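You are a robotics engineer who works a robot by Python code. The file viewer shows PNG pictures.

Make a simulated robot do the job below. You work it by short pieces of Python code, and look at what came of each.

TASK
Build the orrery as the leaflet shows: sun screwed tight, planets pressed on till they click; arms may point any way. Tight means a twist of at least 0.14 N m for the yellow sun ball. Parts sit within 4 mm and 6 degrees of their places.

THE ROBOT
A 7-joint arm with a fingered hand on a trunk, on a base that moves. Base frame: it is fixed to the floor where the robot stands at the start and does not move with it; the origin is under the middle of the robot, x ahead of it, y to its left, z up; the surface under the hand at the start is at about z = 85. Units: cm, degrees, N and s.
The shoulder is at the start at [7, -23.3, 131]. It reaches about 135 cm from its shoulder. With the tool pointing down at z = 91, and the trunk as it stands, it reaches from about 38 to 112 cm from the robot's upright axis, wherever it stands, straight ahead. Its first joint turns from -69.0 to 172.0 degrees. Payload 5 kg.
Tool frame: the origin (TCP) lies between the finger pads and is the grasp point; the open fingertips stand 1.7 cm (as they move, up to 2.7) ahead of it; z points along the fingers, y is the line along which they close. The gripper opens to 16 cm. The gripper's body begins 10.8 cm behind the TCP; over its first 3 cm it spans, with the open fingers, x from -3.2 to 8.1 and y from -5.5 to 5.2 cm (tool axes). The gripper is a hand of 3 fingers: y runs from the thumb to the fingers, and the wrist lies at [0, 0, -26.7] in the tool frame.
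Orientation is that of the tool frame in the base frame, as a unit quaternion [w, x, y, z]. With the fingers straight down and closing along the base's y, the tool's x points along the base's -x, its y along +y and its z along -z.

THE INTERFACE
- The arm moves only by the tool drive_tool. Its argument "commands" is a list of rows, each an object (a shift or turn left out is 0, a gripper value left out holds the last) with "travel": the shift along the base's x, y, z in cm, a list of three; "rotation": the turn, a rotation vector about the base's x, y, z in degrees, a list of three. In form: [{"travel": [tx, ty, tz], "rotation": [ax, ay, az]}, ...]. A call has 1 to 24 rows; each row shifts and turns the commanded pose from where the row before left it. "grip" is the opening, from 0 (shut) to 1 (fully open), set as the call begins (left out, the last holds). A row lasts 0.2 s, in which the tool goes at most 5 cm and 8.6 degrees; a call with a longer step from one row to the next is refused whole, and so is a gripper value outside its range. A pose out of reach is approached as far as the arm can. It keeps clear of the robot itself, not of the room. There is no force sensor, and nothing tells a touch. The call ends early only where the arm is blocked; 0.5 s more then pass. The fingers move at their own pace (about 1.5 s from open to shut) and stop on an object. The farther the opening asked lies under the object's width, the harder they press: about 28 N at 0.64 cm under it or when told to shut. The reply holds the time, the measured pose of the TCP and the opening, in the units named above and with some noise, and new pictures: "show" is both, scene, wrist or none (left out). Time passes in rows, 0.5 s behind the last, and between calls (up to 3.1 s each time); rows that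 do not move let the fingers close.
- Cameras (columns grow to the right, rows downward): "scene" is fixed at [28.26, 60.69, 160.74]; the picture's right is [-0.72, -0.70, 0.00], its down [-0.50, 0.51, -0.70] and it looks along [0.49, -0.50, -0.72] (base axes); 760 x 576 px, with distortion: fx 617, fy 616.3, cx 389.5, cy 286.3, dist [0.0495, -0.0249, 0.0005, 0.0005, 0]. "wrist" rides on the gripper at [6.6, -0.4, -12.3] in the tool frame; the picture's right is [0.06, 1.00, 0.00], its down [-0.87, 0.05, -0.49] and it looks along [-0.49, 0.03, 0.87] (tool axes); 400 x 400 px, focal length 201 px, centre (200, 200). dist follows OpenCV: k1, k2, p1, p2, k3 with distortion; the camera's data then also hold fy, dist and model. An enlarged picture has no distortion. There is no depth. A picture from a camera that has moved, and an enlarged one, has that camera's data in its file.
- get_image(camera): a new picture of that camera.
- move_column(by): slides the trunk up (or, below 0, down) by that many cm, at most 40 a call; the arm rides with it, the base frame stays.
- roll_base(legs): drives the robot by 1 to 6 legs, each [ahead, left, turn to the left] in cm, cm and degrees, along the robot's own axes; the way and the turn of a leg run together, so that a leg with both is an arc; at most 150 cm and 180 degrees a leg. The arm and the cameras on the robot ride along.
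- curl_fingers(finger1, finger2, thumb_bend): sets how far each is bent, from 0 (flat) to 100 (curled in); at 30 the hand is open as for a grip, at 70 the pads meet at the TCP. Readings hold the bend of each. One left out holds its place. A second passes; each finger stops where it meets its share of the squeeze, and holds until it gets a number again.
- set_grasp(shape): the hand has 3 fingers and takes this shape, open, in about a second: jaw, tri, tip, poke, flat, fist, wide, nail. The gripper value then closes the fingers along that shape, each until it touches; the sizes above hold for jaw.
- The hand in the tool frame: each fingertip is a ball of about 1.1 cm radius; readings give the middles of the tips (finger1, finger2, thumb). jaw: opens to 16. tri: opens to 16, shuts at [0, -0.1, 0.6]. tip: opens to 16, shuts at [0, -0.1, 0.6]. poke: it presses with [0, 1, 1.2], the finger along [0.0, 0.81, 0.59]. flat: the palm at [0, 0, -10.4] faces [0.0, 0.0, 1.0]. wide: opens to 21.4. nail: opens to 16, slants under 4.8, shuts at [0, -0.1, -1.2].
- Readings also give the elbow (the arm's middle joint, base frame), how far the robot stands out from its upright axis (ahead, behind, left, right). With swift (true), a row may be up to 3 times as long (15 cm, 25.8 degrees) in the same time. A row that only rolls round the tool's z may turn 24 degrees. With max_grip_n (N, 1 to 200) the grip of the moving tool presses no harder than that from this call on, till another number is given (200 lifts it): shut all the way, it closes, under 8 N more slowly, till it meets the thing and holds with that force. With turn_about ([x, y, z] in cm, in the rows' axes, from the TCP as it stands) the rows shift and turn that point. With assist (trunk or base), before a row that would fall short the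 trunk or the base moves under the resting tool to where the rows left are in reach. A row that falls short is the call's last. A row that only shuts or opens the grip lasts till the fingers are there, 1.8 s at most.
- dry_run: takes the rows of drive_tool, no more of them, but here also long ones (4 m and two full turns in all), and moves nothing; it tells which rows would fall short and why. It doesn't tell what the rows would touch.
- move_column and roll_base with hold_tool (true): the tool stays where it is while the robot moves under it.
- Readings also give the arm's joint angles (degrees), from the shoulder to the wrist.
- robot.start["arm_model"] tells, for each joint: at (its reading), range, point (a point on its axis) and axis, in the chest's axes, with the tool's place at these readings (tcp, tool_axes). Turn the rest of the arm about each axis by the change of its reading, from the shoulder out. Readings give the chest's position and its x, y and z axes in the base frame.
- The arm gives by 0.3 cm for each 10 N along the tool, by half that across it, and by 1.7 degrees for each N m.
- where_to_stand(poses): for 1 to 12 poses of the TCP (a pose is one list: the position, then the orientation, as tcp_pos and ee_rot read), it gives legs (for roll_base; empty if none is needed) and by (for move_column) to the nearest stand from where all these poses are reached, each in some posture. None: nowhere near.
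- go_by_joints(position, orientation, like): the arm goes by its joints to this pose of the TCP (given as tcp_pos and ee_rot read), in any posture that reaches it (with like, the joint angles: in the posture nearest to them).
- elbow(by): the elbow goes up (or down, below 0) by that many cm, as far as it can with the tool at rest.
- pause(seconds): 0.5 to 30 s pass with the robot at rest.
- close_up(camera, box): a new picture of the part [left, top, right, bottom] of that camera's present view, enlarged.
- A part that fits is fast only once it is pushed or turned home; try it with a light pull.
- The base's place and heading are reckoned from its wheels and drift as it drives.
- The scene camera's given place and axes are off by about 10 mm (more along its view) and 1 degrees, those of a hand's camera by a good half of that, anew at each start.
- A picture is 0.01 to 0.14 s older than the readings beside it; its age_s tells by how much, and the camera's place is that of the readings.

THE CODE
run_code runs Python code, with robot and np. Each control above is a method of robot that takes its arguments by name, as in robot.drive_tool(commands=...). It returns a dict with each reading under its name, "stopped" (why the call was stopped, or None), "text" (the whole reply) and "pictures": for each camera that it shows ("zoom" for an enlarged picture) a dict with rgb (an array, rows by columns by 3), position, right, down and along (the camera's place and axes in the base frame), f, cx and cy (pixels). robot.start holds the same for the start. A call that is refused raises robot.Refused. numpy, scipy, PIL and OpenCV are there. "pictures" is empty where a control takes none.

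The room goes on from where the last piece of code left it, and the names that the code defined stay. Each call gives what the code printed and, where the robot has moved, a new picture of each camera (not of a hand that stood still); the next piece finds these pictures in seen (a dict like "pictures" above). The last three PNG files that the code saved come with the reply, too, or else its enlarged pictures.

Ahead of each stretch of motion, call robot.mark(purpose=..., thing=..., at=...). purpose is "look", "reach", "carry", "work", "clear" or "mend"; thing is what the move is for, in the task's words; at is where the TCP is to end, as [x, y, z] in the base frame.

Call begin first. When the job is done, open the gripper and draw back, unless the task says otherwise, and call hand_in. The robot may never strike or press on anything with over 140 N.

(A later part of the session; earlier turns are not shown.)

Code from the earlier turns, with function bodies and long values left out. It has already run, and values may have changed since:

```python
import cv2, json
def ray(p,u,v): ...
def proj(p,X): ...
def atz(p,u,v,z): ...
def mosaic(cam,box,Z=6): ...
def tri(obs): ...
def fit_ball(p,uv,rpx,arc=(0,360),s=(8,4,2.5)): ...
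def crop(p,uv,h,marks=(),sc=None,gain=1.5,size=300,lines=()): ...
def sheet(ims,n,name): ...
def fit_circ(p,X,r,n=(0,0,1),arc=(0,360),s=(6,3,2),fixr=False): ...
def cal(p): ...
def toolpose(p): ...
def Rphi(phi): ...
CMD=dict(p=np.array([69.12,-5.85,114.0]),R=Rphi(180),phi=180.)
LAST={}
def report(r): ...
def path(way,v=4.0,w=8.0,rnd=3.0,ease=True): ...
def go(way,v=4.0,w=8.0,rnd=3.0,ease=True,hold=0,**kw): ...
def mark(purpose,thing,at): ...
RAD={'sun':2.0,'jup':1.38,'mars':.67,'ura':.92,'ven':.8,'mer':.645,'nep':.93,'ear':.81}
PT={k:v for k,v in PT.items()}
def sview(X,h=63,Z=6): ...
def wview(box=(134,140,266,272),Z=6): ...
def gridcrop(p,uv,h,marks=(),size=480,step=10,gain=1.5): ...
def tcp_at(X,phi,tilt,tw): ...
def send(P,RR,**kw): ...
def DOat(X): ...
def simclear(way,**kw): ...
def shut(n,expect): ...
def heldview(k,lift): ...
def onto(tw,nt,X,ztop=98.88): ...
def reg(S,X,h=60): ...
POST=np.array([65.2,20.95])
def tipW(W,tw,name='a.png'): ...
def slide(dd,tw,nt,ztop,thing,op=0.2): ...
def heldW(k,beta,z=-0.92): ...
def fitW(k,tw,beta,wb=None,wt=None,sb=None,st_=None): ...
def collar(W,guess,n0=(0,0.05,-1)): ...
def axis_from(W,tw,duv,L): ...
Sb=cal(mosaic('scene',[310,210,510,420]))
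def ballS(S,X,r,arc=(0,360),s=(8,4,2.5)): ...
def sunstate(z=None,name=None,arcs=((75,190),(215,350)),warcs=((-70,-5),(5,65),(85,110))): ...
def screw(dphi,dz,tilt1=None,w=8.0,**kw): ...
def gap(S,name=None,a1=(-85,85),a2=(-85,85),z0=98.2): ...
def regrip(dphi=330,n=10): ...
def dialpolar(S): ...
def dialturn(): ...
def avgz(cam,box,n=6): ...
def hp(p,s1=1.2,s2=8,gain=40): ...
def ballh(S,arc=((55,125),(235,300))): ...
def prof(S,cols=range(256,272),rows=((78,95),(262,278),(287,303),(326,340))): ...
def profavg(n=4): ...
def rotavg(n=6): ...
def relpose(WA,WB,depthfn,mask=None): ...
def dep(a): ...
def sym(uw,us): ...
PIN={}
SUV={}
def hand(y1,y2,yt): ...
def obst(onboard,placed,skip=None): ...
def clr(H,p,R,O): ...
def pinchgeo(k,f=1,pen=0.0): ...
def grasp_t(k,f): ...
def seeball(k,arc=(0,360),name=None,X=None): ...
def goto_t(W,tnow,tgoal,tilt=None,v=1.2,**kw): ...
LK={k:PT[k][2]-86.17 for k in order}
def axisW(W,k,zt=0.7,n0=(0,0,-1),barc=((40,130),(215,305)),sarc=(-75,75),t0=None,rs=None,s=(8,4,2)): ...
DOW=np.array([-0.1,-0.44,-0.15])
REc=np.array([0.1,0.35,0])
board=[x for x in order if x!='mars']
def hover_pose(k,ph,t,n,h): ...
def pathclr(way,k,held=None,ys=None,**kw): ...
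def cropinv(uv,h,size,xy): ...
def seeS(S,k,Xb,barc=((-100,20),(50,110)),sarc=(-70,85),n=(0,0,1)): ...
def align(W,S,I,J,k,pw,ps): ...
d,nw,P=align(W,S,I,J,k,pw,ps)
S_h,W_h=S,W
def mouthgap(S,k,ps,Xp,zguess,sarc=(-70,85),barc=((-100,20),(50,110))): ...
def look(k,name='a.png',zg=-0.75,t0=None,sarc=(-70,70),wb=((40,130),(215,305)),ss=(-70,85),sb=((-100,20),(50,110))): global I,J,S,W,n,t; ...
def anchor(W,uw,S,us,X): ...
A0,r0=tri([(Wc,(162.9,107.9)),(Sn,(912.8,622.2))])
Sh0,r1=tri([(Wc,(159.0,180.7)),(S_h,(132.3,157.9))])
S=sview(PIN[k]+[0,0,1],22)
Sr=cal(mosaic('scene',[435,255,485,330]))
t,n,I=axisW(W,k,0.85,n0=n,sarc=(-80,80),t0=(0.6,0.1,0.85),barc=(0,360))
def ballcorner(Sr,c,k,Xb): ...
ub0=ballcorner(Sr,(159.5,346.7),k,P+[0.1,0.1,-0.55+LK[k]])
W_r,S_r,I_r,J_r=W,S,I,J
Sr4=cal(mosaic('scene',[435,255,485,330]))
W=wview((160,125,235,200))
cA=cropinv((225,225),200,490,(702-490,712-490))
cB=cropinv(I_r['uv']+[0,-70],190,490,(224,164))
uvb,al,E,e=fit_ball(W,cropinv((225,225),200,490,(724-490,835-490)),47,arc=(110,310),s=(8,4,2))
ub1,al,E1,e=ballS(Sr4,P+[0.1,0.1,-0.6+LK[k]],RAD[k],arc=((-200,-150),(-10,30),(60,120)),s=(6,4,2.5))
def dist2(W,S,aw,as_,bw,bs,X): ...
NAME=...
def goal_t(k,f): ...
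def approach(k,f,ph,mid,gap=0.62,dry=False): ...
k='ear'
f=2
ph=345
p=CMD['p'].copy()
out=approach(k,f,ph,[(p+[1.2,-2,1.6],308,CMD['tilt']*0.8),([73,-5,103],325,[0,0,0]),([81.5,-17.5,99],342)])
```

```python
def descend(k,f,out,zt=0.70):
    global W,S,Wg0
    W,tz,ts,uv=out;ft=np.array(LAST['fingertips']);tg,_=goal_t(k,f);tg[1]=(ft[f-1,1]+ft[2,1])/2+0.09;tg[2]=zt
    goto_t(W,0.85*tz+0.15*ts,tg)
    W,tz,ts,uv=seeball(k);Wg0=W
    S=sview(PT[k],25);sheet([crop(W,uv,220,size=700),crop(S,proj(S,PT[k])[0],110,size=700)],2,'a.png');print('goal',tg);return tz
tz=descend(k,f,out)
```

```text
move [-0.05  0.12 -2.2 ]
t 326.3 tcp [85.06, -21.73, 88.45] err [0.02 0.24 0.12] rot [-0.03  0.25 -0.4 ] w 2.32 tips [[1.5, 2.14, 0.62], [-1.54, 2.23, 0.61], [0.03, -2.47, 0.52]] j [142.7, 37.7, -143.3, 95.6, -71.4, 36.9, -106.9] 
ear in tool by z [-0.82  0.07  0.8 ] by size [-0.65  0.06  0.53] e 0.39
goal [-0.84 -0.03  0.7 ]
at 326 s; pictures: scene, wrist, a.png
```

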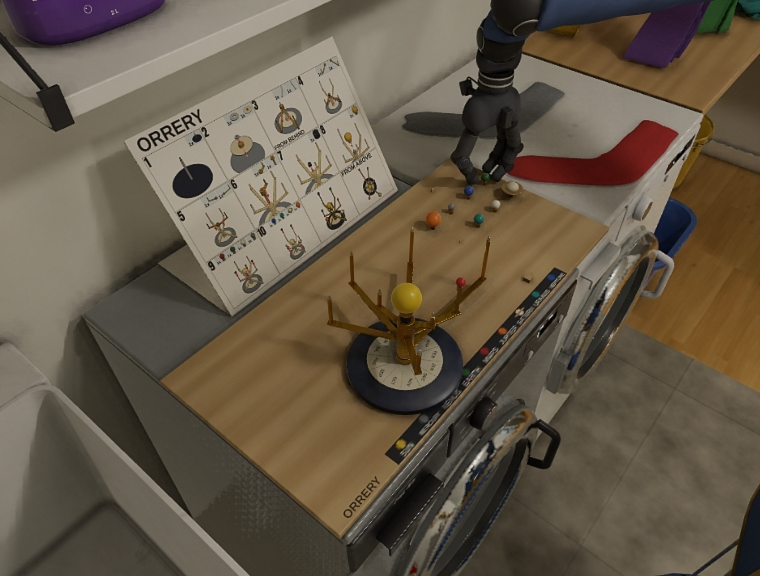

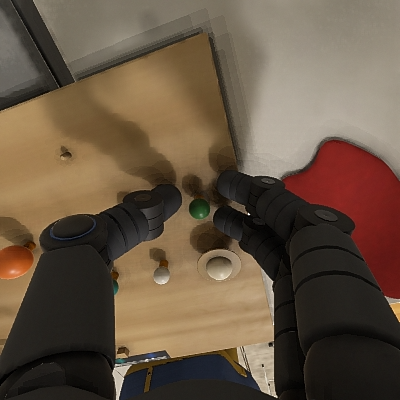

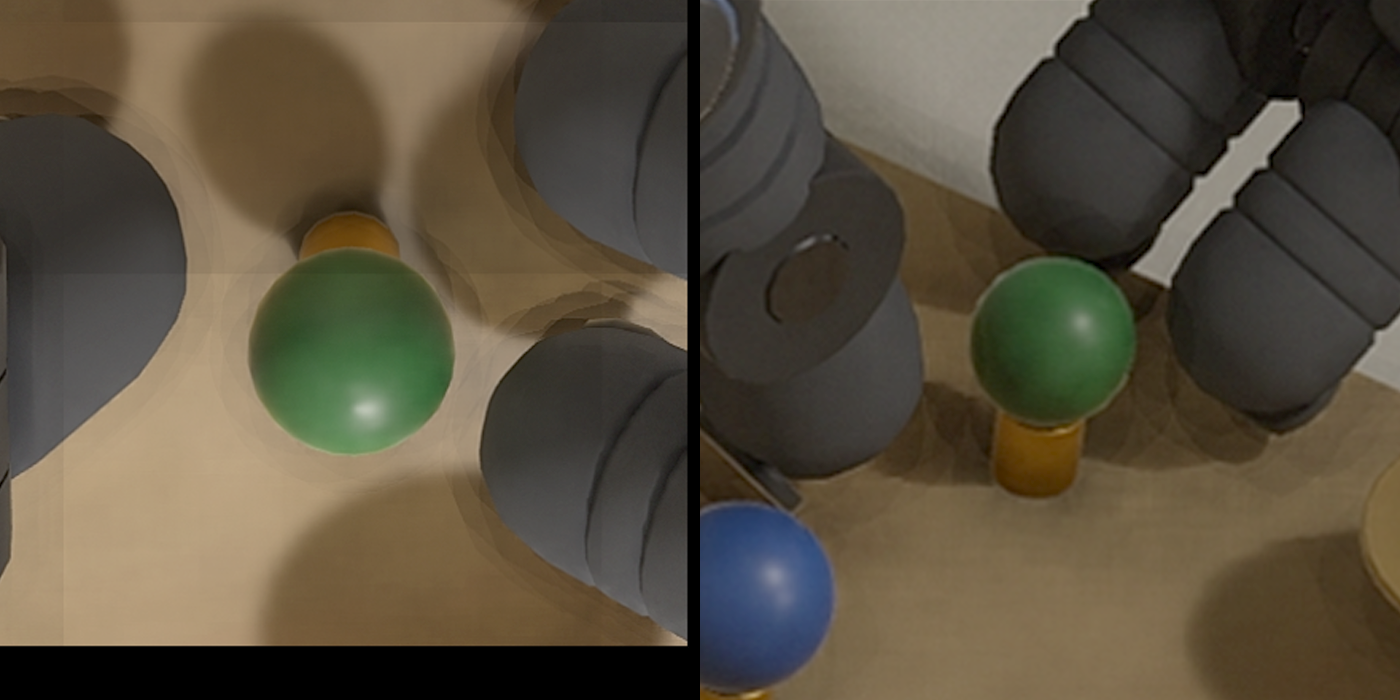

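```python
b0=70-40*0.145
WB2=((40,150),(235,330))
def pinch(k,f,bf,bt,tz):
    global W,t,n,I
    r=robot.curl_fingers(**{'finger%d'%f:bf,'thumb_bend':bt});report(r);print(r['bend'])
    W=wview((170,155,235,221) if f==1 else (168,175,233,241));zt=float(tz[2])
    t0,n0,I0=axisW(Wg0,k,zt,t0=tz,barc=(0,360));print('before',t0,n0)
    t,n,I=axisW(W,k,zt,t0=tz,barc=((40,130),(215,305)) if f==1 else ((55,150),(235,335)),sarc=(-70,70));print('after',t,n,I['e'],I['es'])
    sheet([crop(W,I['uv'],130,[I['E'],I['Es']],size=600)],1,'a.png')
tz[2]=0.75;tz[0]=-0.79
pinch(k,f,67.3,69.0,tz)
```

```text
t 327.4 tcp [85.09, -21.72, 88.43] err [0.05 0.25 0.1 ] rot [-0.03  0.25 -0.4 ] w 2.38 tips [[1.5, 2.14, 0.62], [-1.47, 1.81, 0.65], [-0.01, -1.34, 0.52]] j [142.6, 37.7, -143.2, 95.5, -71.4, 36.9, -107.0] 
[64.0, 66.0, 69.0]
before [-0.79  0.07  0.75] [-0.01  0.   -1.  ]
after [-0.83  0.3   0.75] [-0.02  0.12 -0.99] 0.26 0.28
at 327 s; pictures: scene, wrist, a.png
```

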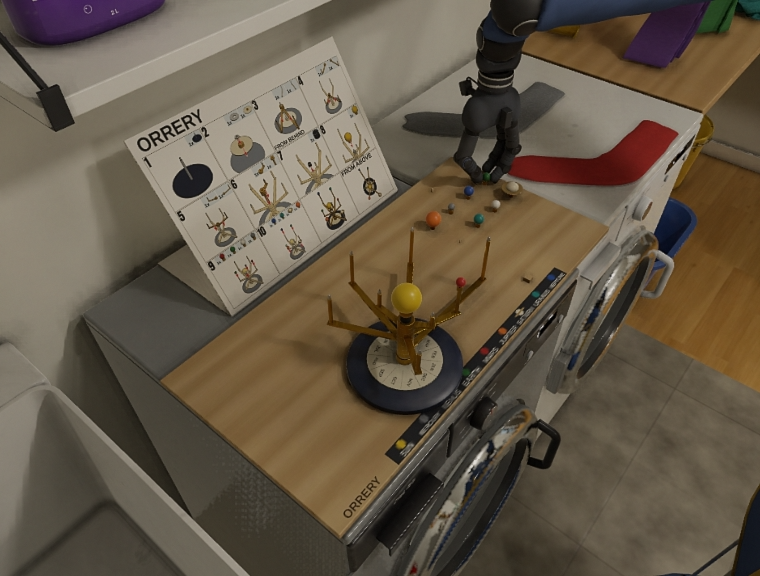

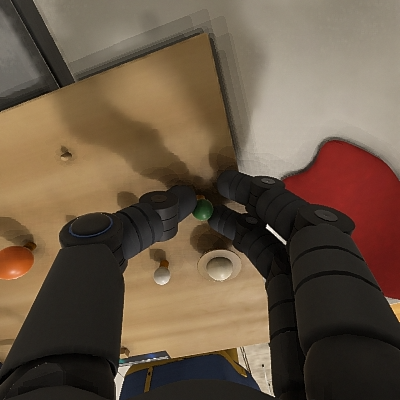

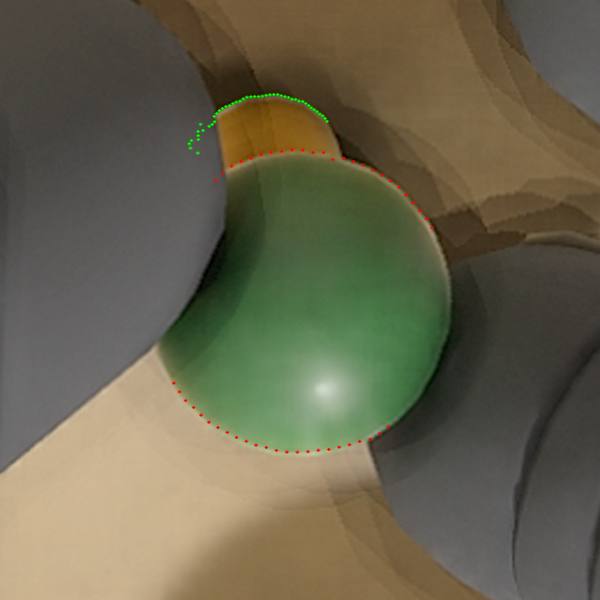

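```python
Sx3=cal(mosaic('scene',[310,210,510,420]))
def findpin(k,Sx,show_=None):
    """track the pin tip from the bare-orrery picture"""
    u,v=SUV[k];T=Sb['rgb'][int(v)-6:int(v)+32,int(u)-14:int(u)+14].astype(np.float32)
    x0,y0=max(0,int(u)-70),max(0,int(v)-70);Aa=Sx['rgb'][y0:int(v)+100,x0:int(u)+80].astype(np.float32)
    m=cv2.matchTemplate(Aa,T,cv2.TM_CCOEFF_NORMED);_,c,_,l=cv2.minMaxLoc(m);uv=np.array([x0+l[0]+14+u%1,y0+l[1]+6+v%1])
    return uv,c
uv,c=findpin('ear',Sx3);print(uv-SUV['ear'],c)
X=atz(Sx3,*uv,98.5);print(X,np.linalg.norm(X[:2]-POST));PIN['ear']=atz(Sx3,*uv,98.6)
board.remove('ear');nE=n.copy();tE=t.copy();ph=320
hv,tl=hover_pose(k,ph,tE,nE,0.8);print(hv,tl);p=CMD['p'].copy();tl0=CMD['tilt'].copy()
way=[(p+[0,0,3.5],345,tl0),(p+[-2,3,8.5],343,tl0),([72,-3,104.5],332,tl*0.4),([61,17,105.5],322,tl),(hv+[0,-0.3,2.0],ph,tl),(hv,ph,tl)]
c=pathclr(way,k,tE,v=4,rnd=2.0);simclear(way,v=4,rnd=2.0);print(np.round(path(way,4,8,2.0)[0][:3]-p,2))
```

```text
[16.  5.] 0.8566765189170837
[59.33 24.56 98.5 ] 6.892421286783954
[ 60.07  23.94 101.55] [-4.61  4.89  0.  ]
clearance [1.7 2.3 4.3 6.7 8.4 9.2 9.4 6.9 5.2 5.  5.7 3.6 3.4 2.3 1.8 2.1 2.3]
shelf room min 6.56 end 22.83 [ 141.    6. -112.   93.  -78.   55.  -47.]
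[[-0.01  0.02  2.36]
 [-0.94  1.42  5.86]
 [-2.44  3.64  8.69]]
at 327 s; pictures: 1379_zoom.png, 1380_zoom.png, 1381_zoom.png
```

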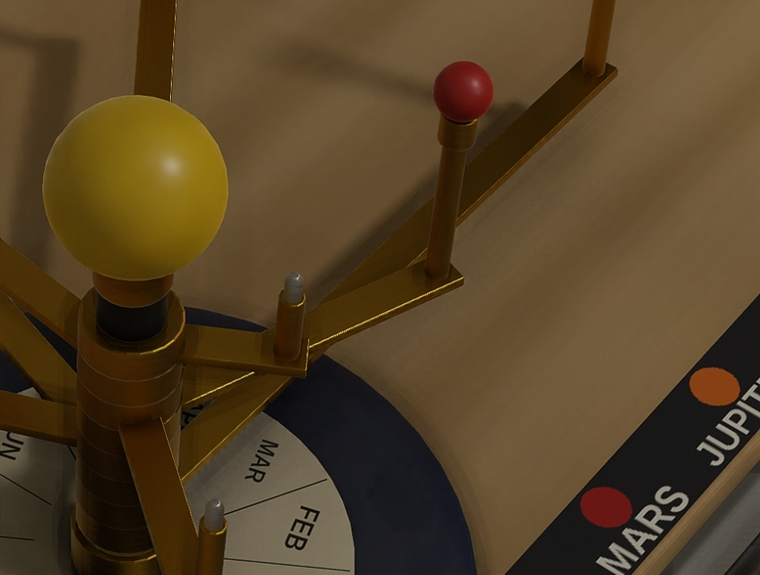

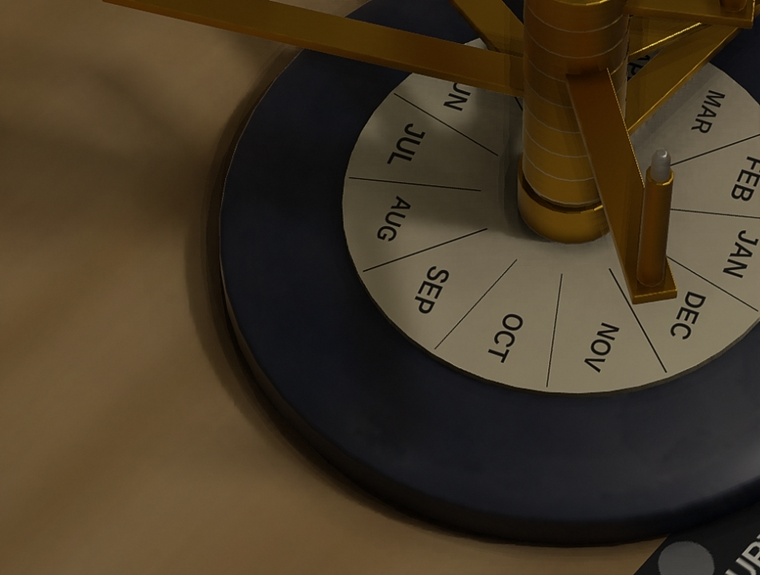

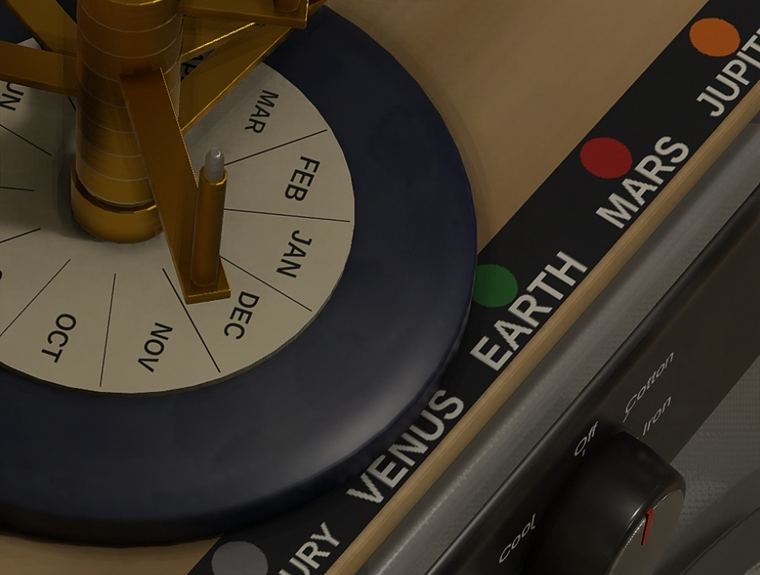

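```python
def carry(k,way,lift=1.4):
    mark('carry',NAME[k],way[-1][0]-[0,0,1.5])
    p0=CMD['p'].copy();R0=CMD['R'].copy();CMD['p']=p0+[0,0,lift]
    P_,RR_,kk=path(way,4,8.0,2.0);CMD['p']=p0
    r=send([p0+[0,0,0.45],p0+[0,0,lift]]+list(P_),[R0,R0]+RR_);CMD['phi']=kk[3];CMD['tilt']=kk[4:];return r
def hoverlook(k,f,barc=None,sarc=(-70,70)):
    global W,S,t,n,I,W_h,S_h
    W=wview((168,145,235,228) if f==1 else (165,150,235,235));S=sview(PIN[k]+[0,0,1],26)
    barc=barc or (((40,130),(215,305)) if f==1 else ((55,150),(250,335)))
    t,n,I=axisW(W,k,t[2],n0=n,t0=t,barc=barc,sarc=sarc);print(t,n,I['e'],I['es']);W_h,S_h=W,S
    o,R=toolpose(W);pw0=proj(W,o+R@(t-LK[k]*n)-[0,0,0.9])[0];ps0=proj(S,PIN[k])[0]
    sheet([crop(W,I['uv']+[0,-70],190,[I['E'],I['Es']],size=700),crop(S,proj(S,PIN[k]+[0,0,1])[0],100,size=700),gridcrop(W,pw0,50,size=700),gridcrop(S,ps0,35,size=700)],2,'a.png');return pw0,ps0
r=carry(k,way)
pw0,ps0=hoverlook(k,f,sarc=(-45,70));print(pw0,ps0)
```

```text
t 331.7 tcp [59.98, 24.12, 101.84] err [-0.09  0.18  0.29] rot [-0.16  0.48 -0.33] w 2.37 tips [[1.5, 2.14, 0.62], [-1.53, 1.68, 0.72], [0.02, -1.41, 0.49]] j [145.2, 4.3, -117.7, 94.0, -70.7, 59.1, -44.2] 
[-0.82  0.26  0.75] [-0.02  0.1  -0.99] 0.35 0.17
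[200.54 264.18] [154.58 150.34]
at 332 s; pictures: scene, wrist, a.png
```

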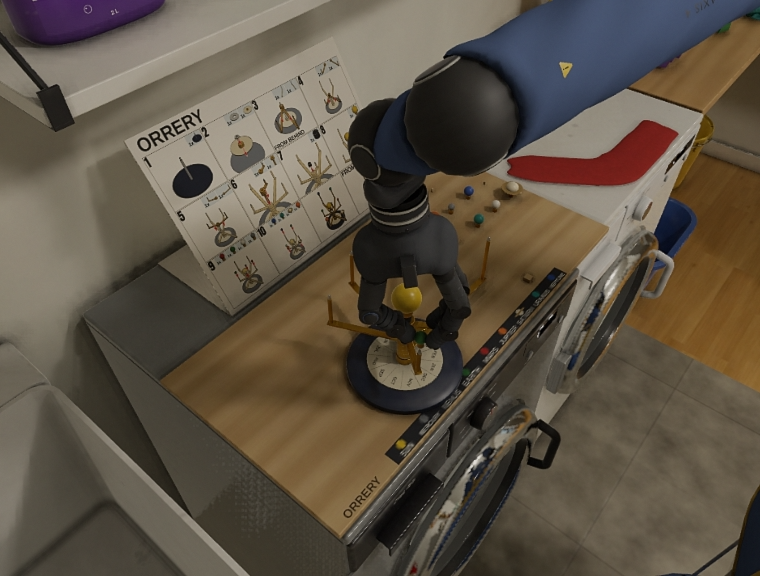

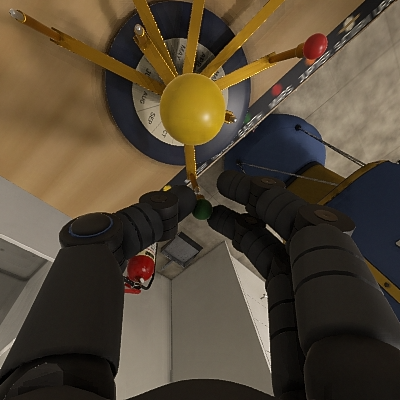

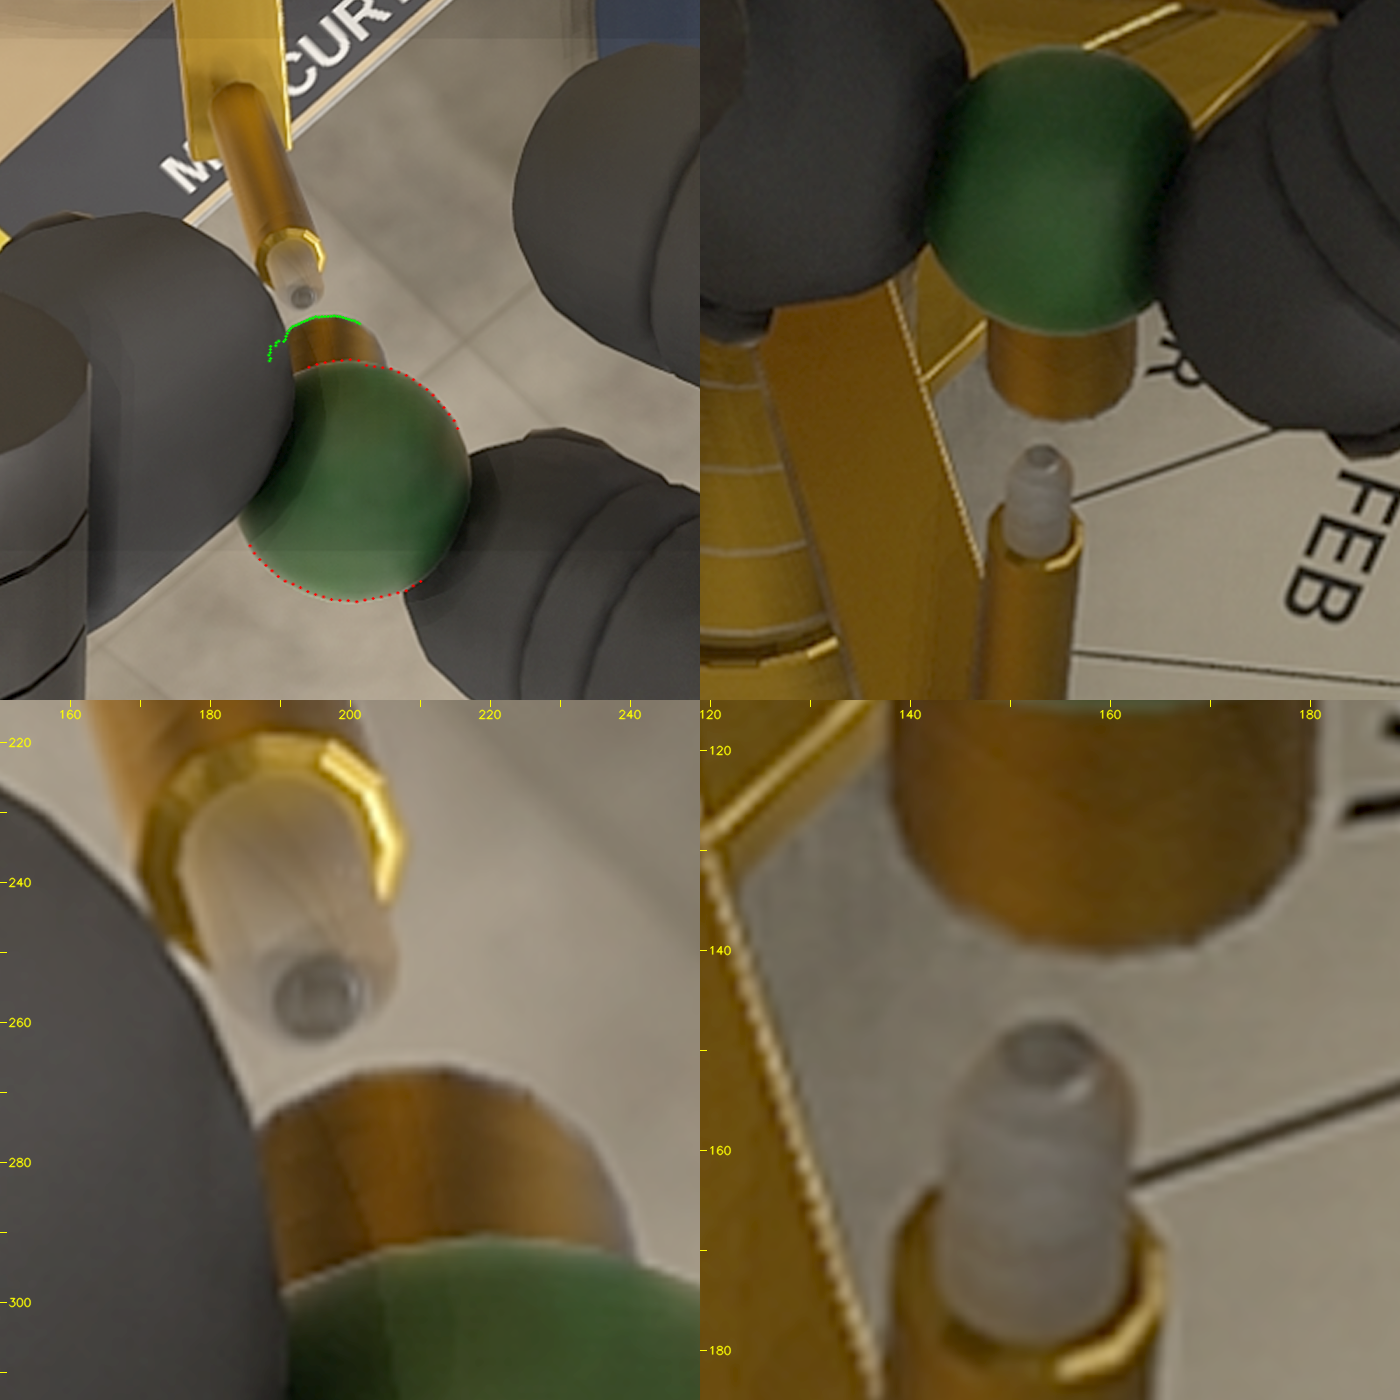

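```python
pw=np.array([195.2,256.3]);ps=np.array([153.6,150.3])
t,n,I=axisW(W,k,t[2],n0=n,t0=t,barc=((55,150),(250,335)),sarc=(-78,40));print(t,n,I['es'])
J=seeS(S,k,PIN[k]+[0,0,1.0+LK[k]],barc=((-130,-45),(50,160)),sarc=(-85,85));print(J['e'],J['es'])
d,nw,P=align(W,S,I,J,k,pw,ps);print('axis by wrist',(toolpose(W)[1]@n).round(3))
Sf0=sview(PIN[k]-[0,0,2.0],30)
sheet([crop(W,(pw+I['uvm'])/2,60,[I['Es'],pw,I['uvm']],size=490),crop(S,J['uvm'],80,[J['Es'],ps,J['uvm'],J['E']],size=490),crop(Sf0,proj(Sf0,PIN[k]-[0,0,2.0])[0],130,size=490)],3,'a.png')
```

```text
[-0.82  0.26  0.75] [-0.02  0.1  -0.99] 0.13
0.44 0.1
mouth-pin [-0.11 -0.    1.  ] axis [0.01 0.02 1.  ] len 1.6 res 0.001 0.0 pin [59.34 24.58 98.51]
axis by wrist [0.01 0.02 1.  ]
at 332 s; pictures: a.png
```

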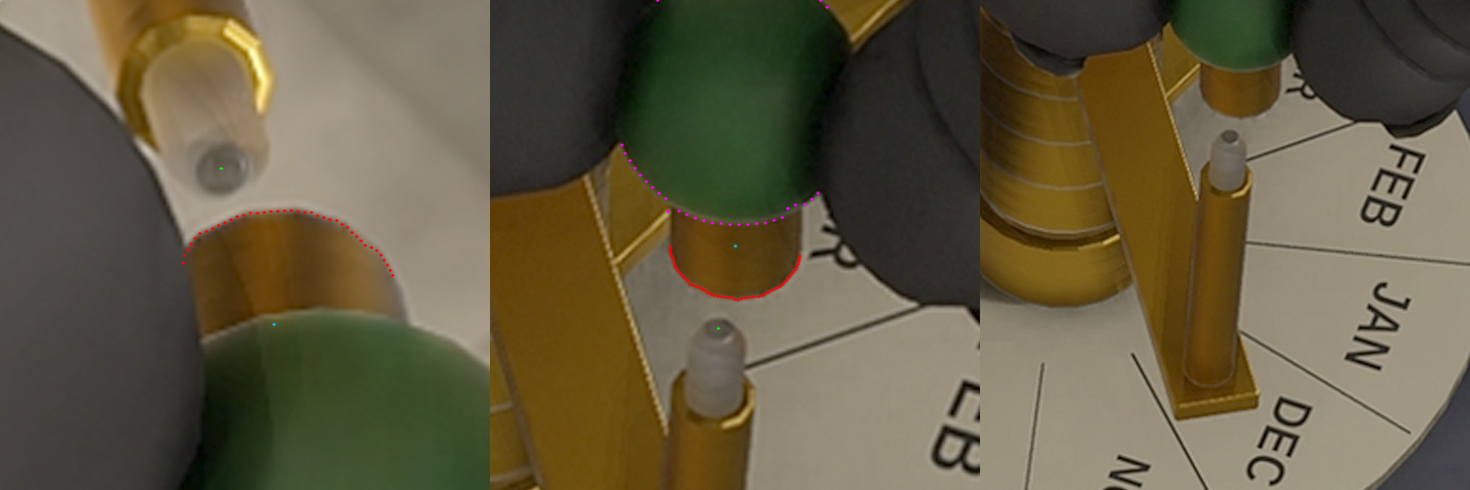

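```python
ARC={}
def state(k,zg,name='a.png',scene=True):
    global W,S,t,n,I,J
    A=ARC[k];W=wview((168,145,235,228) if t[0]>0 else (165,150,235,235))
    t,n,I=axisW(W,k,ARC[k]['z'],n0=n,t0=t,barc=A['wb'],sarc=A['ws']);print('in tool',t,n,I['e'],I['es'],'ball px',I['uv'],round(I['al']*W['f'],1))
    S=sview(PIN[k]-[0,0,0.8],34)
    ims=[crop(W,I['uv']+[0,-70],190,[I['E'],I['Es']],size=700)]
    if scene:
        ps2=ps+np.array([S['cx']-S_h['cx'],S['cy']-S_h['cy']]);J=mouthgap(S,k,ps2,P,zg,sarc=A['ss'],barc=A['sb'])
    ims.append(crop(S,proj(S,PIN[k]-[0,0,0.8])[0],150,size=700));sheet(ims,2,name)
def enter(k,d,dtilt=(0,0,0),depth=0.3):
    ph=CMD['phi'];tl=CMD['tilt']+np.array(dtilt,float);tm=t-LK[k]*n;mc=CMD['p']-[d[0],d[1],0]+CMD['R']@tm
    return go([(tcp_at(mc-[0,0,max(0.1,d[2]-0.45)],ph,tl,tm),ph,tl),(tcp_at(mc-[0,0,d[2]+depth],ph,tl,tm),ph,tl)],v=0.4,rnd=0.1)
def press(k,dz):
    mark('work',NAME[k],CMD['p']-[0,0,dz]);return go([(CMD['p']-[0,0,dz],CMD['phi'])],v=0.25)
ARC['ear']=dict(z=0.75,wb=((55,150),(250,335)),ws=(-78,40),sb=((-130,-45),(50,160)),ss=(-85,85))
n_h=n.copy();t_h=t.copy()
enter(k,d,(0.6,-1.0,0));state(k,-0.3,'a.png')
if np.linalg.norm(n-n_h)<0.05 and np.linalg.norm(t-t_h)<0.07:
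    press(k,0.44+0.33);state(k,-0.95,'b.png')
```

```text
t 333.6 tcp [60.26, 24.17, 100.35] err [0.12 0.25 0.09] rot [-0.13  0.16 -0.28] w 2.37 tips [[1.5, 2.14, 0.62], [-1.53, 1.68, 0.72], [0.02, -1.41, 0.49]] j [144.0, 5.6, -116.5, 96.0, -69.5, 55.9, -41.7] 
in tool [-0.84  0.25  0.75] [ 0.08  0.12 -0.99] 0.19 0.34 ball px [220.11 357.05] 64.7
mouth over pin top -0.571 side -0.072 | ball-L -0.459 side -0.072 0.37 0.45
at 334 s; pictures: scene, wrist, a.png
```

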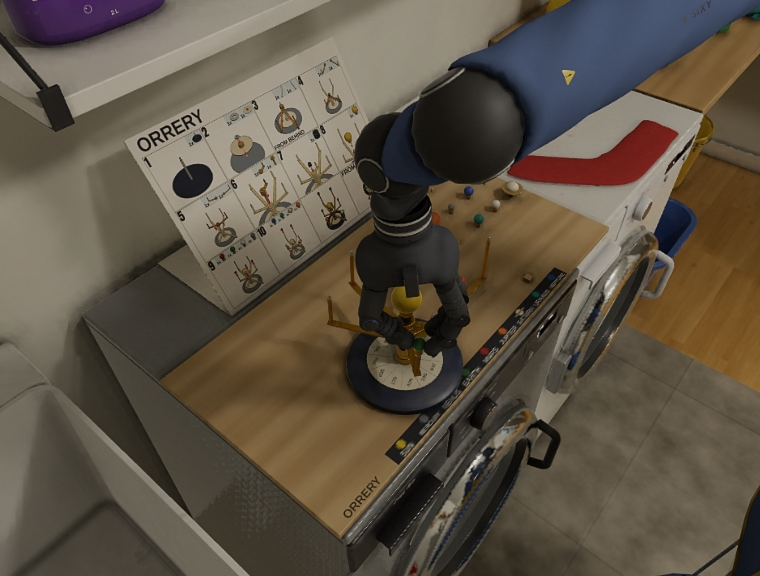

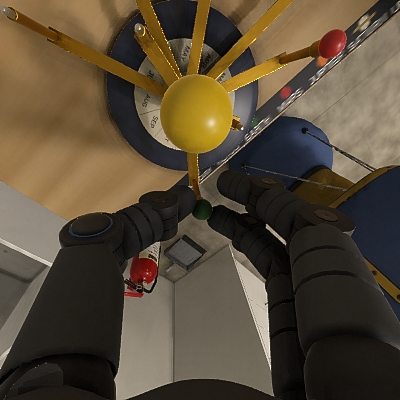

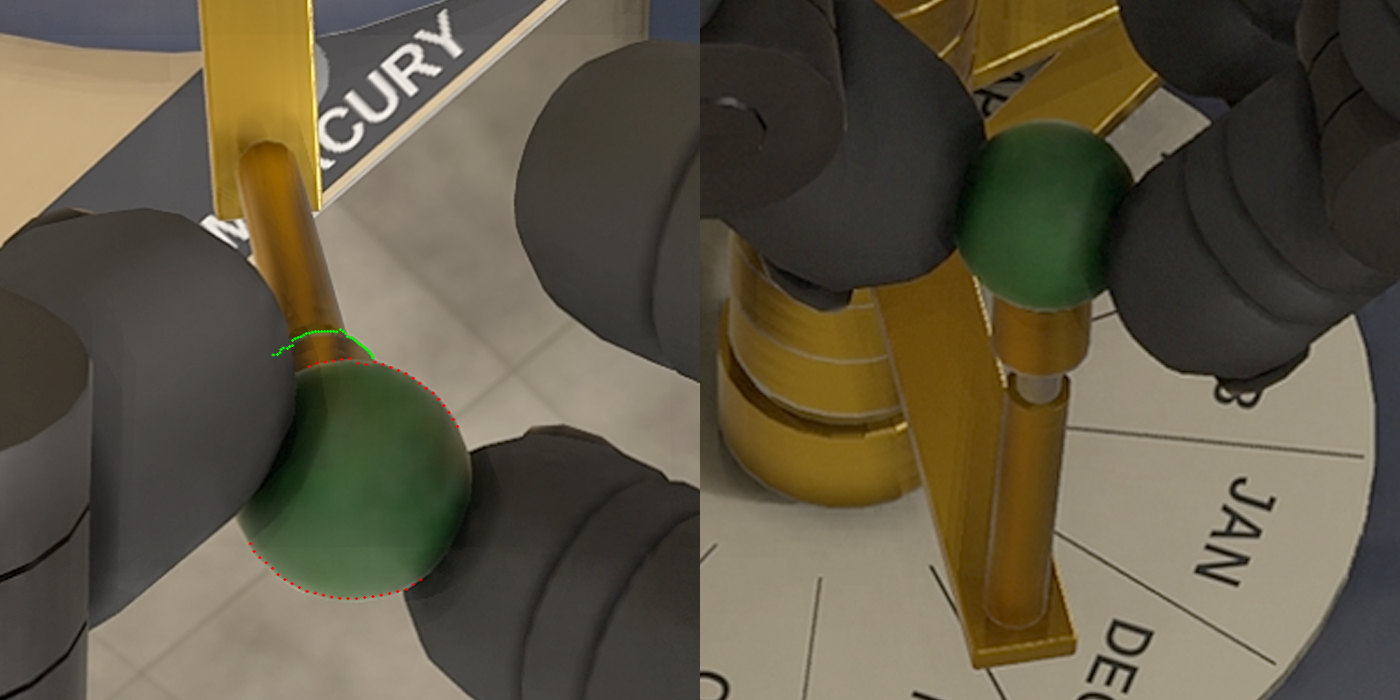

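```python
Wn,Sn2=W,S
sheet([gridcrop(W_h,(160,130),60,size=490),gridcrop(W,(172,170),60,size=490),gridcrop(W,(200,270),60,size=490),
 gridcrop(Sf0,proj(Sf0,P-[0,0,4.3])[0],40,size=490),gridcrop(S,proj(S,P-[0,0,4.5])[0],40,size=490),gridcrop(S,proj(S,P-[0,0,0.9])[0],40,size=490)],3,'a.png')
```

```text
at 334 s; pictures: a.png
```

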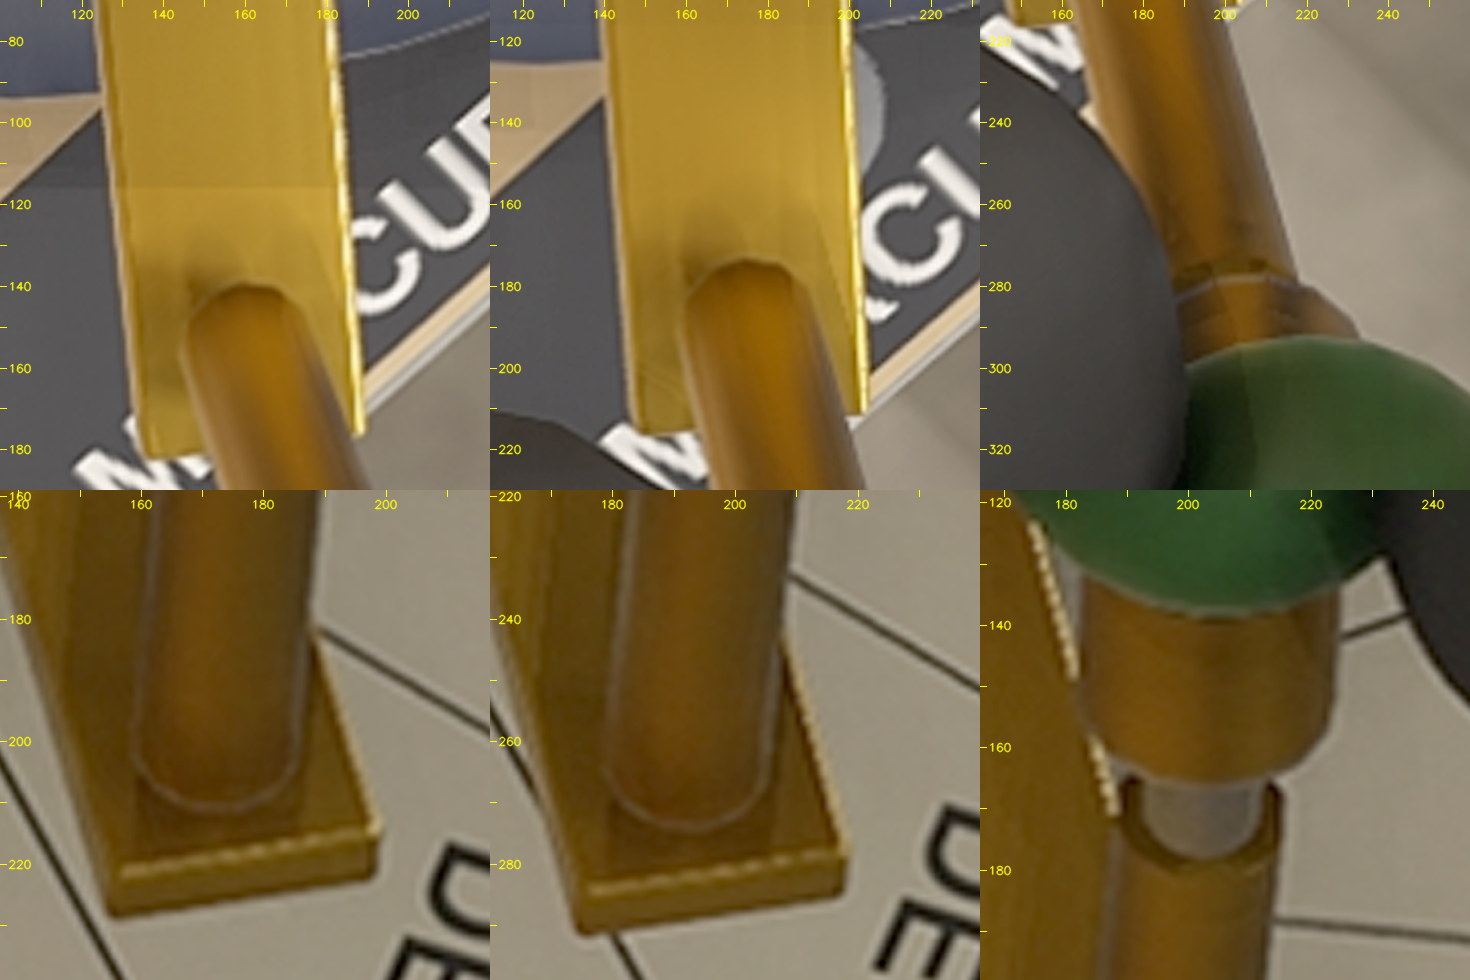

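```python
Wc=anchor(W,I['uv'],S,J['uv'],P+[0,0,1.25])
F,_=tri([(Wc,(175,187.5)),(S,(193,262.7))]);Sh,_=tri([(Wc,(204,290.5)),(S,(202,170.3))]);M,_=tri([(Wc,I['uvm']),(S,J['uvm'])]);B,_=tri([(Wc,I['uv']),(S,J['uv'])])
ax=(Sh-F)/np.linalg.norm(Sh-F);top=Sh+0.74*ax;print('pin axis',ax.round(3),np.linalg.norm(Sh-F),'mouth-top',(M-top).round(3),'planet axis',((B-M)/np.linalg.norm(B-M)).round(3),np.linalg.norm(B-M))
Wc0=anchor(W_h,pw,S_h,ps,P)
F0,_=tri([(Wc0,(160,153)),(Sf0,(172.5,200))]);Sh0,_=tri([(Wc0,(189,236.5)),(S_h,(151.8,173))]);ax0=(Sh0-F0)/np.linalg.norm(Sh0-F0);print('rest axis',ax0.round(3),np.linalg.norm(Sh0-F0),(P-Sh0).round(3),F0,F,Sh0,Sh)
print(Sf0['cx']-S['cx'],Sf0['cy']-S['cy'],S_h['cx']-S['cx'],S_h['cy']-S['cy'])
```

```text
pin axis [-0.04 -0.01  1.  ] 3.4395517461582044 mouth-top [ 0.11 -0.04 -0.13] planet axis [ 0.05 -0.07  1.  ] 1.5663252826477674
rest axis [-0.   -0.04  1.  ] 3.417127358966117 [ 0.02 -0.04  0.72] [59.33 24.76 94.37] [59.35 24.83 94.11] [59.32 24.62 97.79] [59.2  24.81 97.55]
-24.0 -54.0 -54.0 18.0
at 334 s; pictures: none, as the robot has not moved
```

```python
mark('mend',NAME[k],CMD['p']+[0,0,0.9])
o,R=toolpose(W);nw=R@n;print(nw)
want=np.array([0,-0.03,1.]);a=np.cross(nw,want/np.linalg.norm(want));dt=np.degrees(a);dt[2]=0;print(dt)
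tl=CMD['tilt']+dt;tc=t.copy();c=CMD['p']+CMD['R']@tc
r=go([(tcp_at(c+[0,0,0.5],ph,CMD['tilt'],tc),ph,CMD['tilt']),(tcp_at(c+[0,0,1.1],ph,tl,tc),ph,tl)],v=0.45,rnd=0.1)
pw0,ps0=hoverlook(k,f,sarc=(-78,40));print(pw0,ps0)
```

```text
[ 0.06 -0.07  1.  ]
[-2.43 -3.59  0.  ]
t 335.1 tcp [60.34, 24.24, 101.6] err [0.25 0.29 0.17] rot [ 0.07  0.3  -0.19] w 2.37 tips [[1.5, 2.14, 0.62], [-1.53, 1.68, 0.72], [0.02, -1.41, 0.49]] j [146.4, 3.2, -117.5, 95.5, -71.1, 55.4, -42.9] 
[-0.82  0.24  0.75] [ 0.01  0.08 -1.  ] 0.34 0.49
[202.54 272.12] [154.58 150.34]
at 335 s; pictures: scene, wrist, a.png
```

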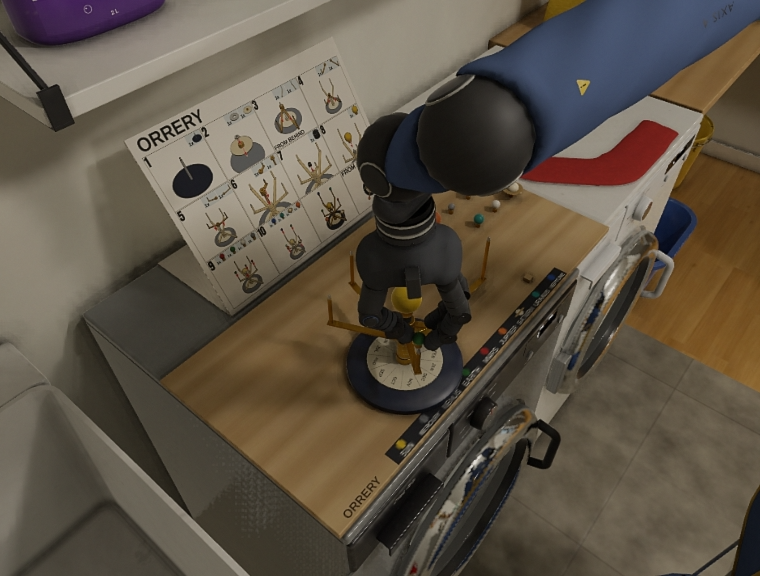

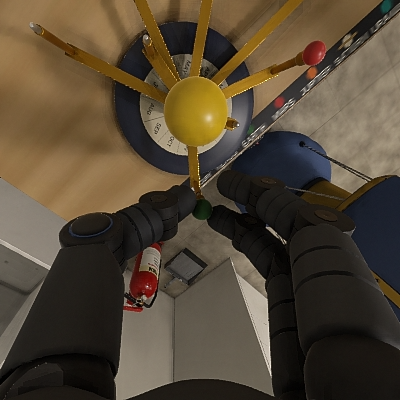

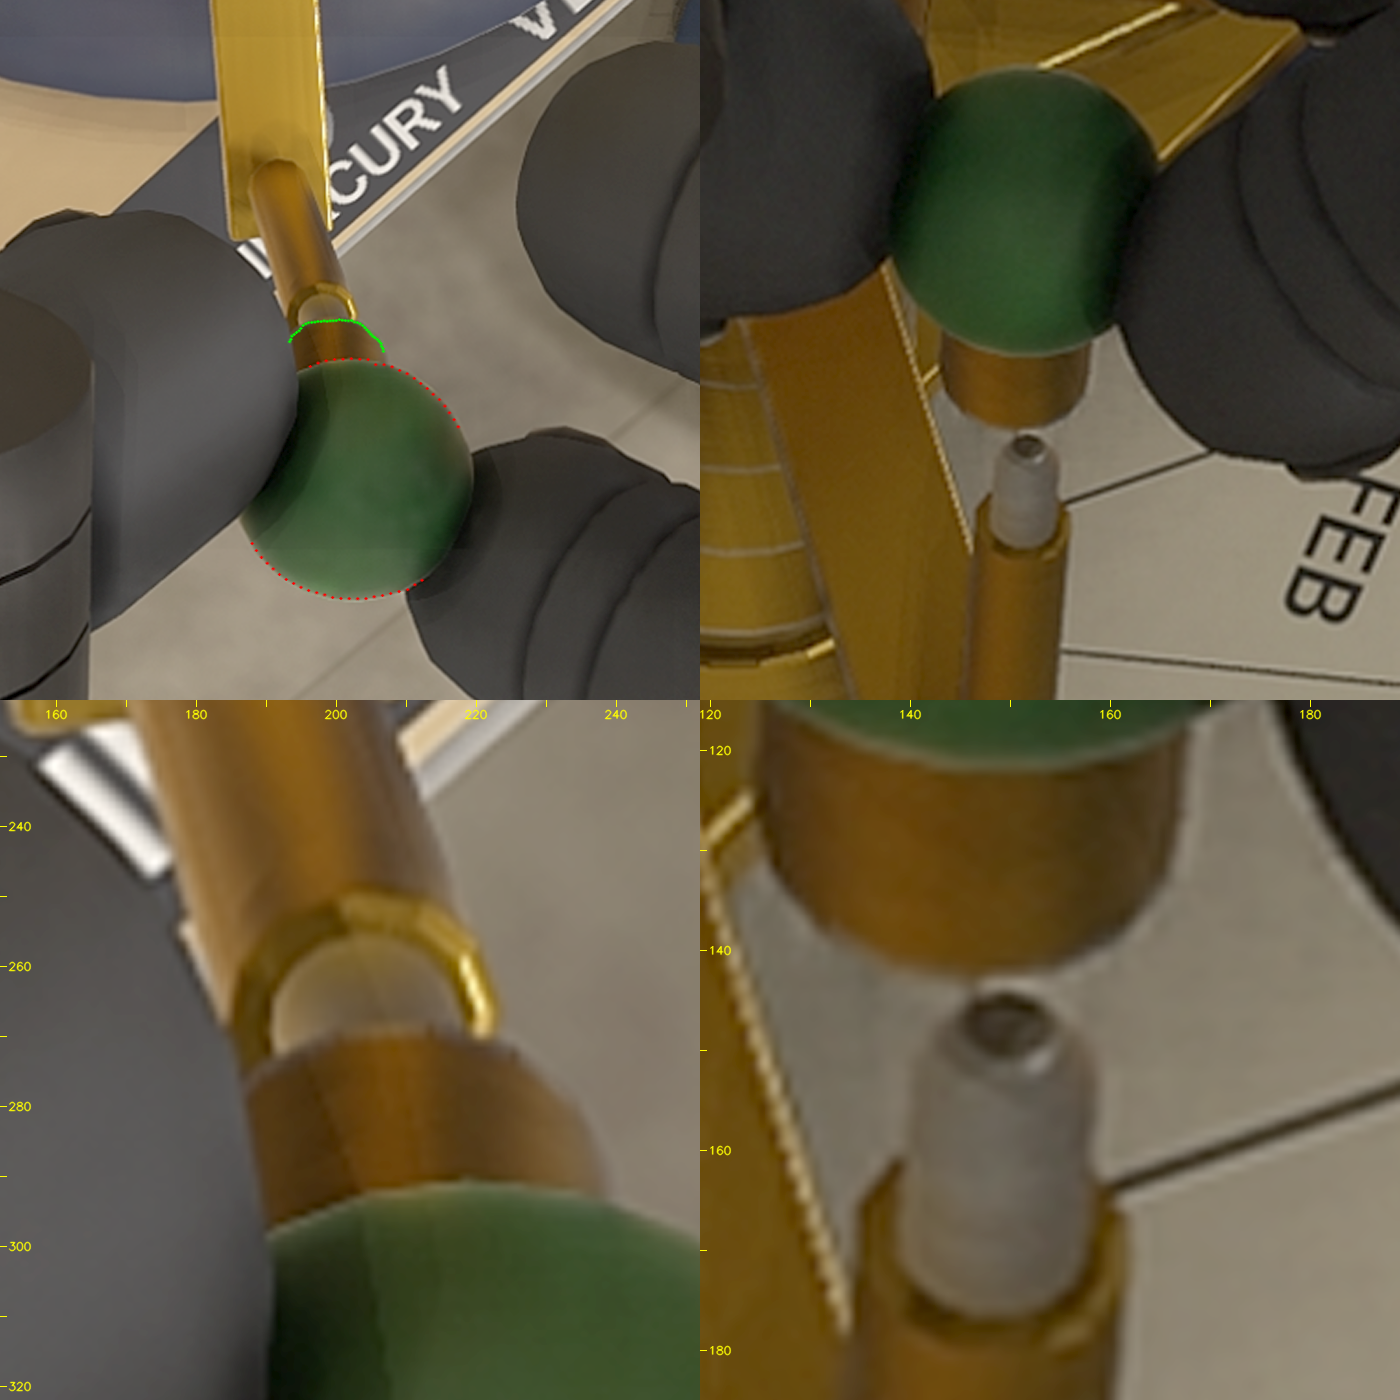

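```python
def align2(W,S,I,J,k,shw,shs,tops=None,ax=None):
    Wc=anchor(W,I['uv'],S,J['uv'],PIN[k]+[0,0,0.5+LK[k]])
    Sh,r0=tri([(Wc,shw),(S,shs)]);M,r1=tri([(Wc,I['uvm']),(S,J['uvm'])]);B,_=tri([(Wc,I['uv']),(S,J['uv'])])
    ax=np.array([0,0,1.]) if ax is None else np.array(ax,float);top=Sh+0.74*ax/np.linalg.norm(ax)
    if tops is not None:
        a,e=ray(S,*tops);q=a+e*((top-a)@e);print('top off the scene ray',(q-top).round(3))
    nw=(B-M)/np.linalg.norm(B-M);print('mouth-top',(M-top).round(3),'ball-top',(B-top).round(3),'planet axis',nw.round(3),np.linalg.norm(B-M).round(2),'res',r0[0],r1[0]);return M-top,nw,top,Wc,Sh
def fitsh(p,uv,X,arc,r=0.285):
    a,d=ray(p,*uv);X0=a+d*((X-a)@d);M,rr,E,e=fit_circ(p,X0,r,arc=arc,s=(2.5,2,1.5));print('shoulder',proj(p,M)[0],round(rr,3),round(e,2));return proj(p,M)[0],E
J=seeS(S,k,PIN[k]+[0,0,0.8+LK[k]],barc=((-130,-45),(50,160)),sarc=(-85,85));print(J['e'],J['es'])
Sf1=sview(PIN[k]-[0,0,2.0],30)
d,nw,P1,Wc,Sh=align2(W,S,I,J,k,(204,267.5),(148.3,170),(150,147.3),ax=(0,-0.03,1));print('axis by wrist',(toolpose(W)[1]@n).round(3))
sheet([gridcrop(W,(180,180),50,size=490),gridcrop(Sf1,(172,200),40,size=490),crop(S,J['uvm'],80,[J['Es'],J['uvm'],J['E']],size=490)],3,'a.png')
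```

```text
0.41 0.22
top off the scene ray [0.01 0.   0.01]
mouth-top [ 0.15 -0.    0.62] ball-top [0.08 0.06 2.2 ] planet axis [-0.04  0.04  1.  ] 1.59 res 0.008 0.01
axis by wrist [-0.04  0.04  1.  ]
at 335 s; pictures: a.png
```

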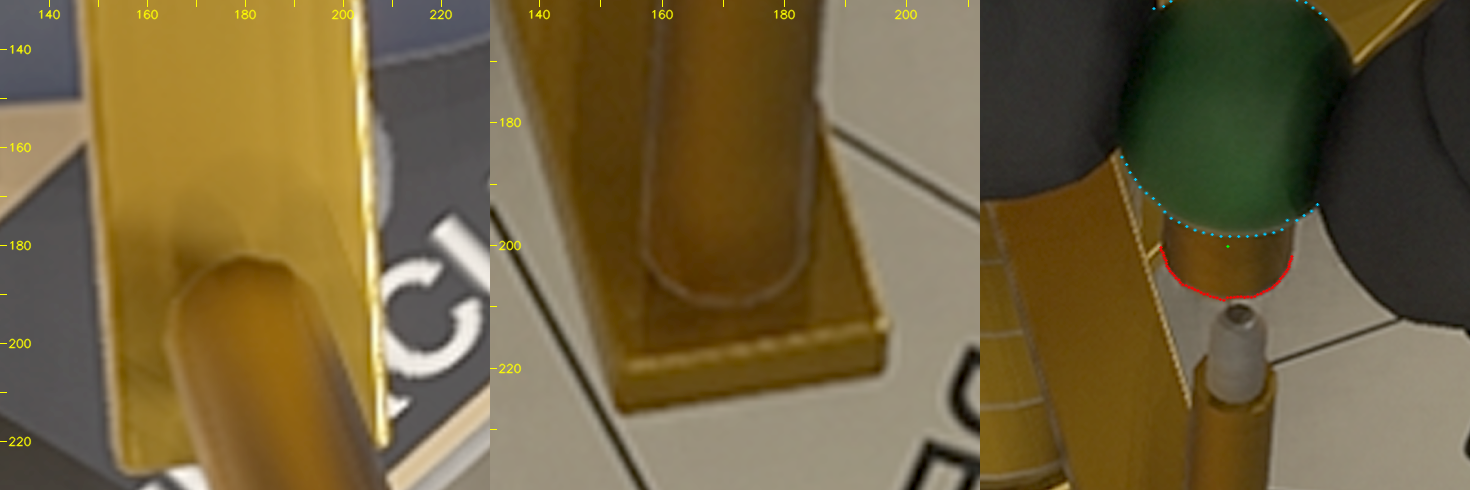

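```python
F,_=tri([(Wc,(180,196.5)),(Sf1,(171,198.3))]);axp=(Sh-F)/np.linalg.norm(Sh-F);print('pin axis',axp.round(3),np.linalg.norm(Sh-F))
def lower_to(k,d,nw,axp,h,v=0.35):
    ph=CMD['phi'];a=np.cross(nw,axp/np.linalg.norm(axp));dt=np.degrees(a);dt[2]=0;tl=CMD['tilt']+dt;tm=t-LK[k]*n;mc=CMD['p']-[d[0],d[1],0]+CMD['R']@tm;print('tilt by',dt)
    return go([(tcp_at(mc-[0,0,(d[2]-h)*0.45],ph,tl,tm),ph,tl),(tcp_at(mc-[0,0,d[2]-h],ph,tl,tm),ph,tl)],v=v,rnd=0.05)
axp=np.array([axp[0]*0.7,axp[1]*0.7,1])
lower_to(k,d,nw,axp,0.22)
pw0,ps0=hoverlook(k,f,sarc=(-78,40))
J=seeS(S,k,PIN[k]+[0,0,0.2+LK[k]],barc=((-130,-45),(50,160)),sarc=((-85,-35),(35,85)));print(J['e'],J['es'])
sheet([gridcrop(W,(204,280),45,[I['Es']],size=700),gridcrop(S,(149,155),35,[J['Es']],size=700)],2,'a.png')
```

```text
pin axis [ 0.01 -0.04  1.  ] 3.405336068974783
tilt by [3.68 2.99 0.  ]
t 336.2 tcp [60.09, 23.94, 101.02] err [0.02 0.14 0.05] rot [-0.12  0.2  -0.03] w 2.37 tips [[1.5, 2.14, 0.62], [-1.53, 1.68, 0.72], [0.02, -1.41, 0.49]] j [144.7, 6.5, -116.2, 96.7, -68.2, 55.4, -40.8] 
[-0.82  0.25  0.75] [ 0.01  0.08 -1.  ] 0.32 0.4
0.37 0.12
at 336 s; pictures: scene, wrist, a.png
```

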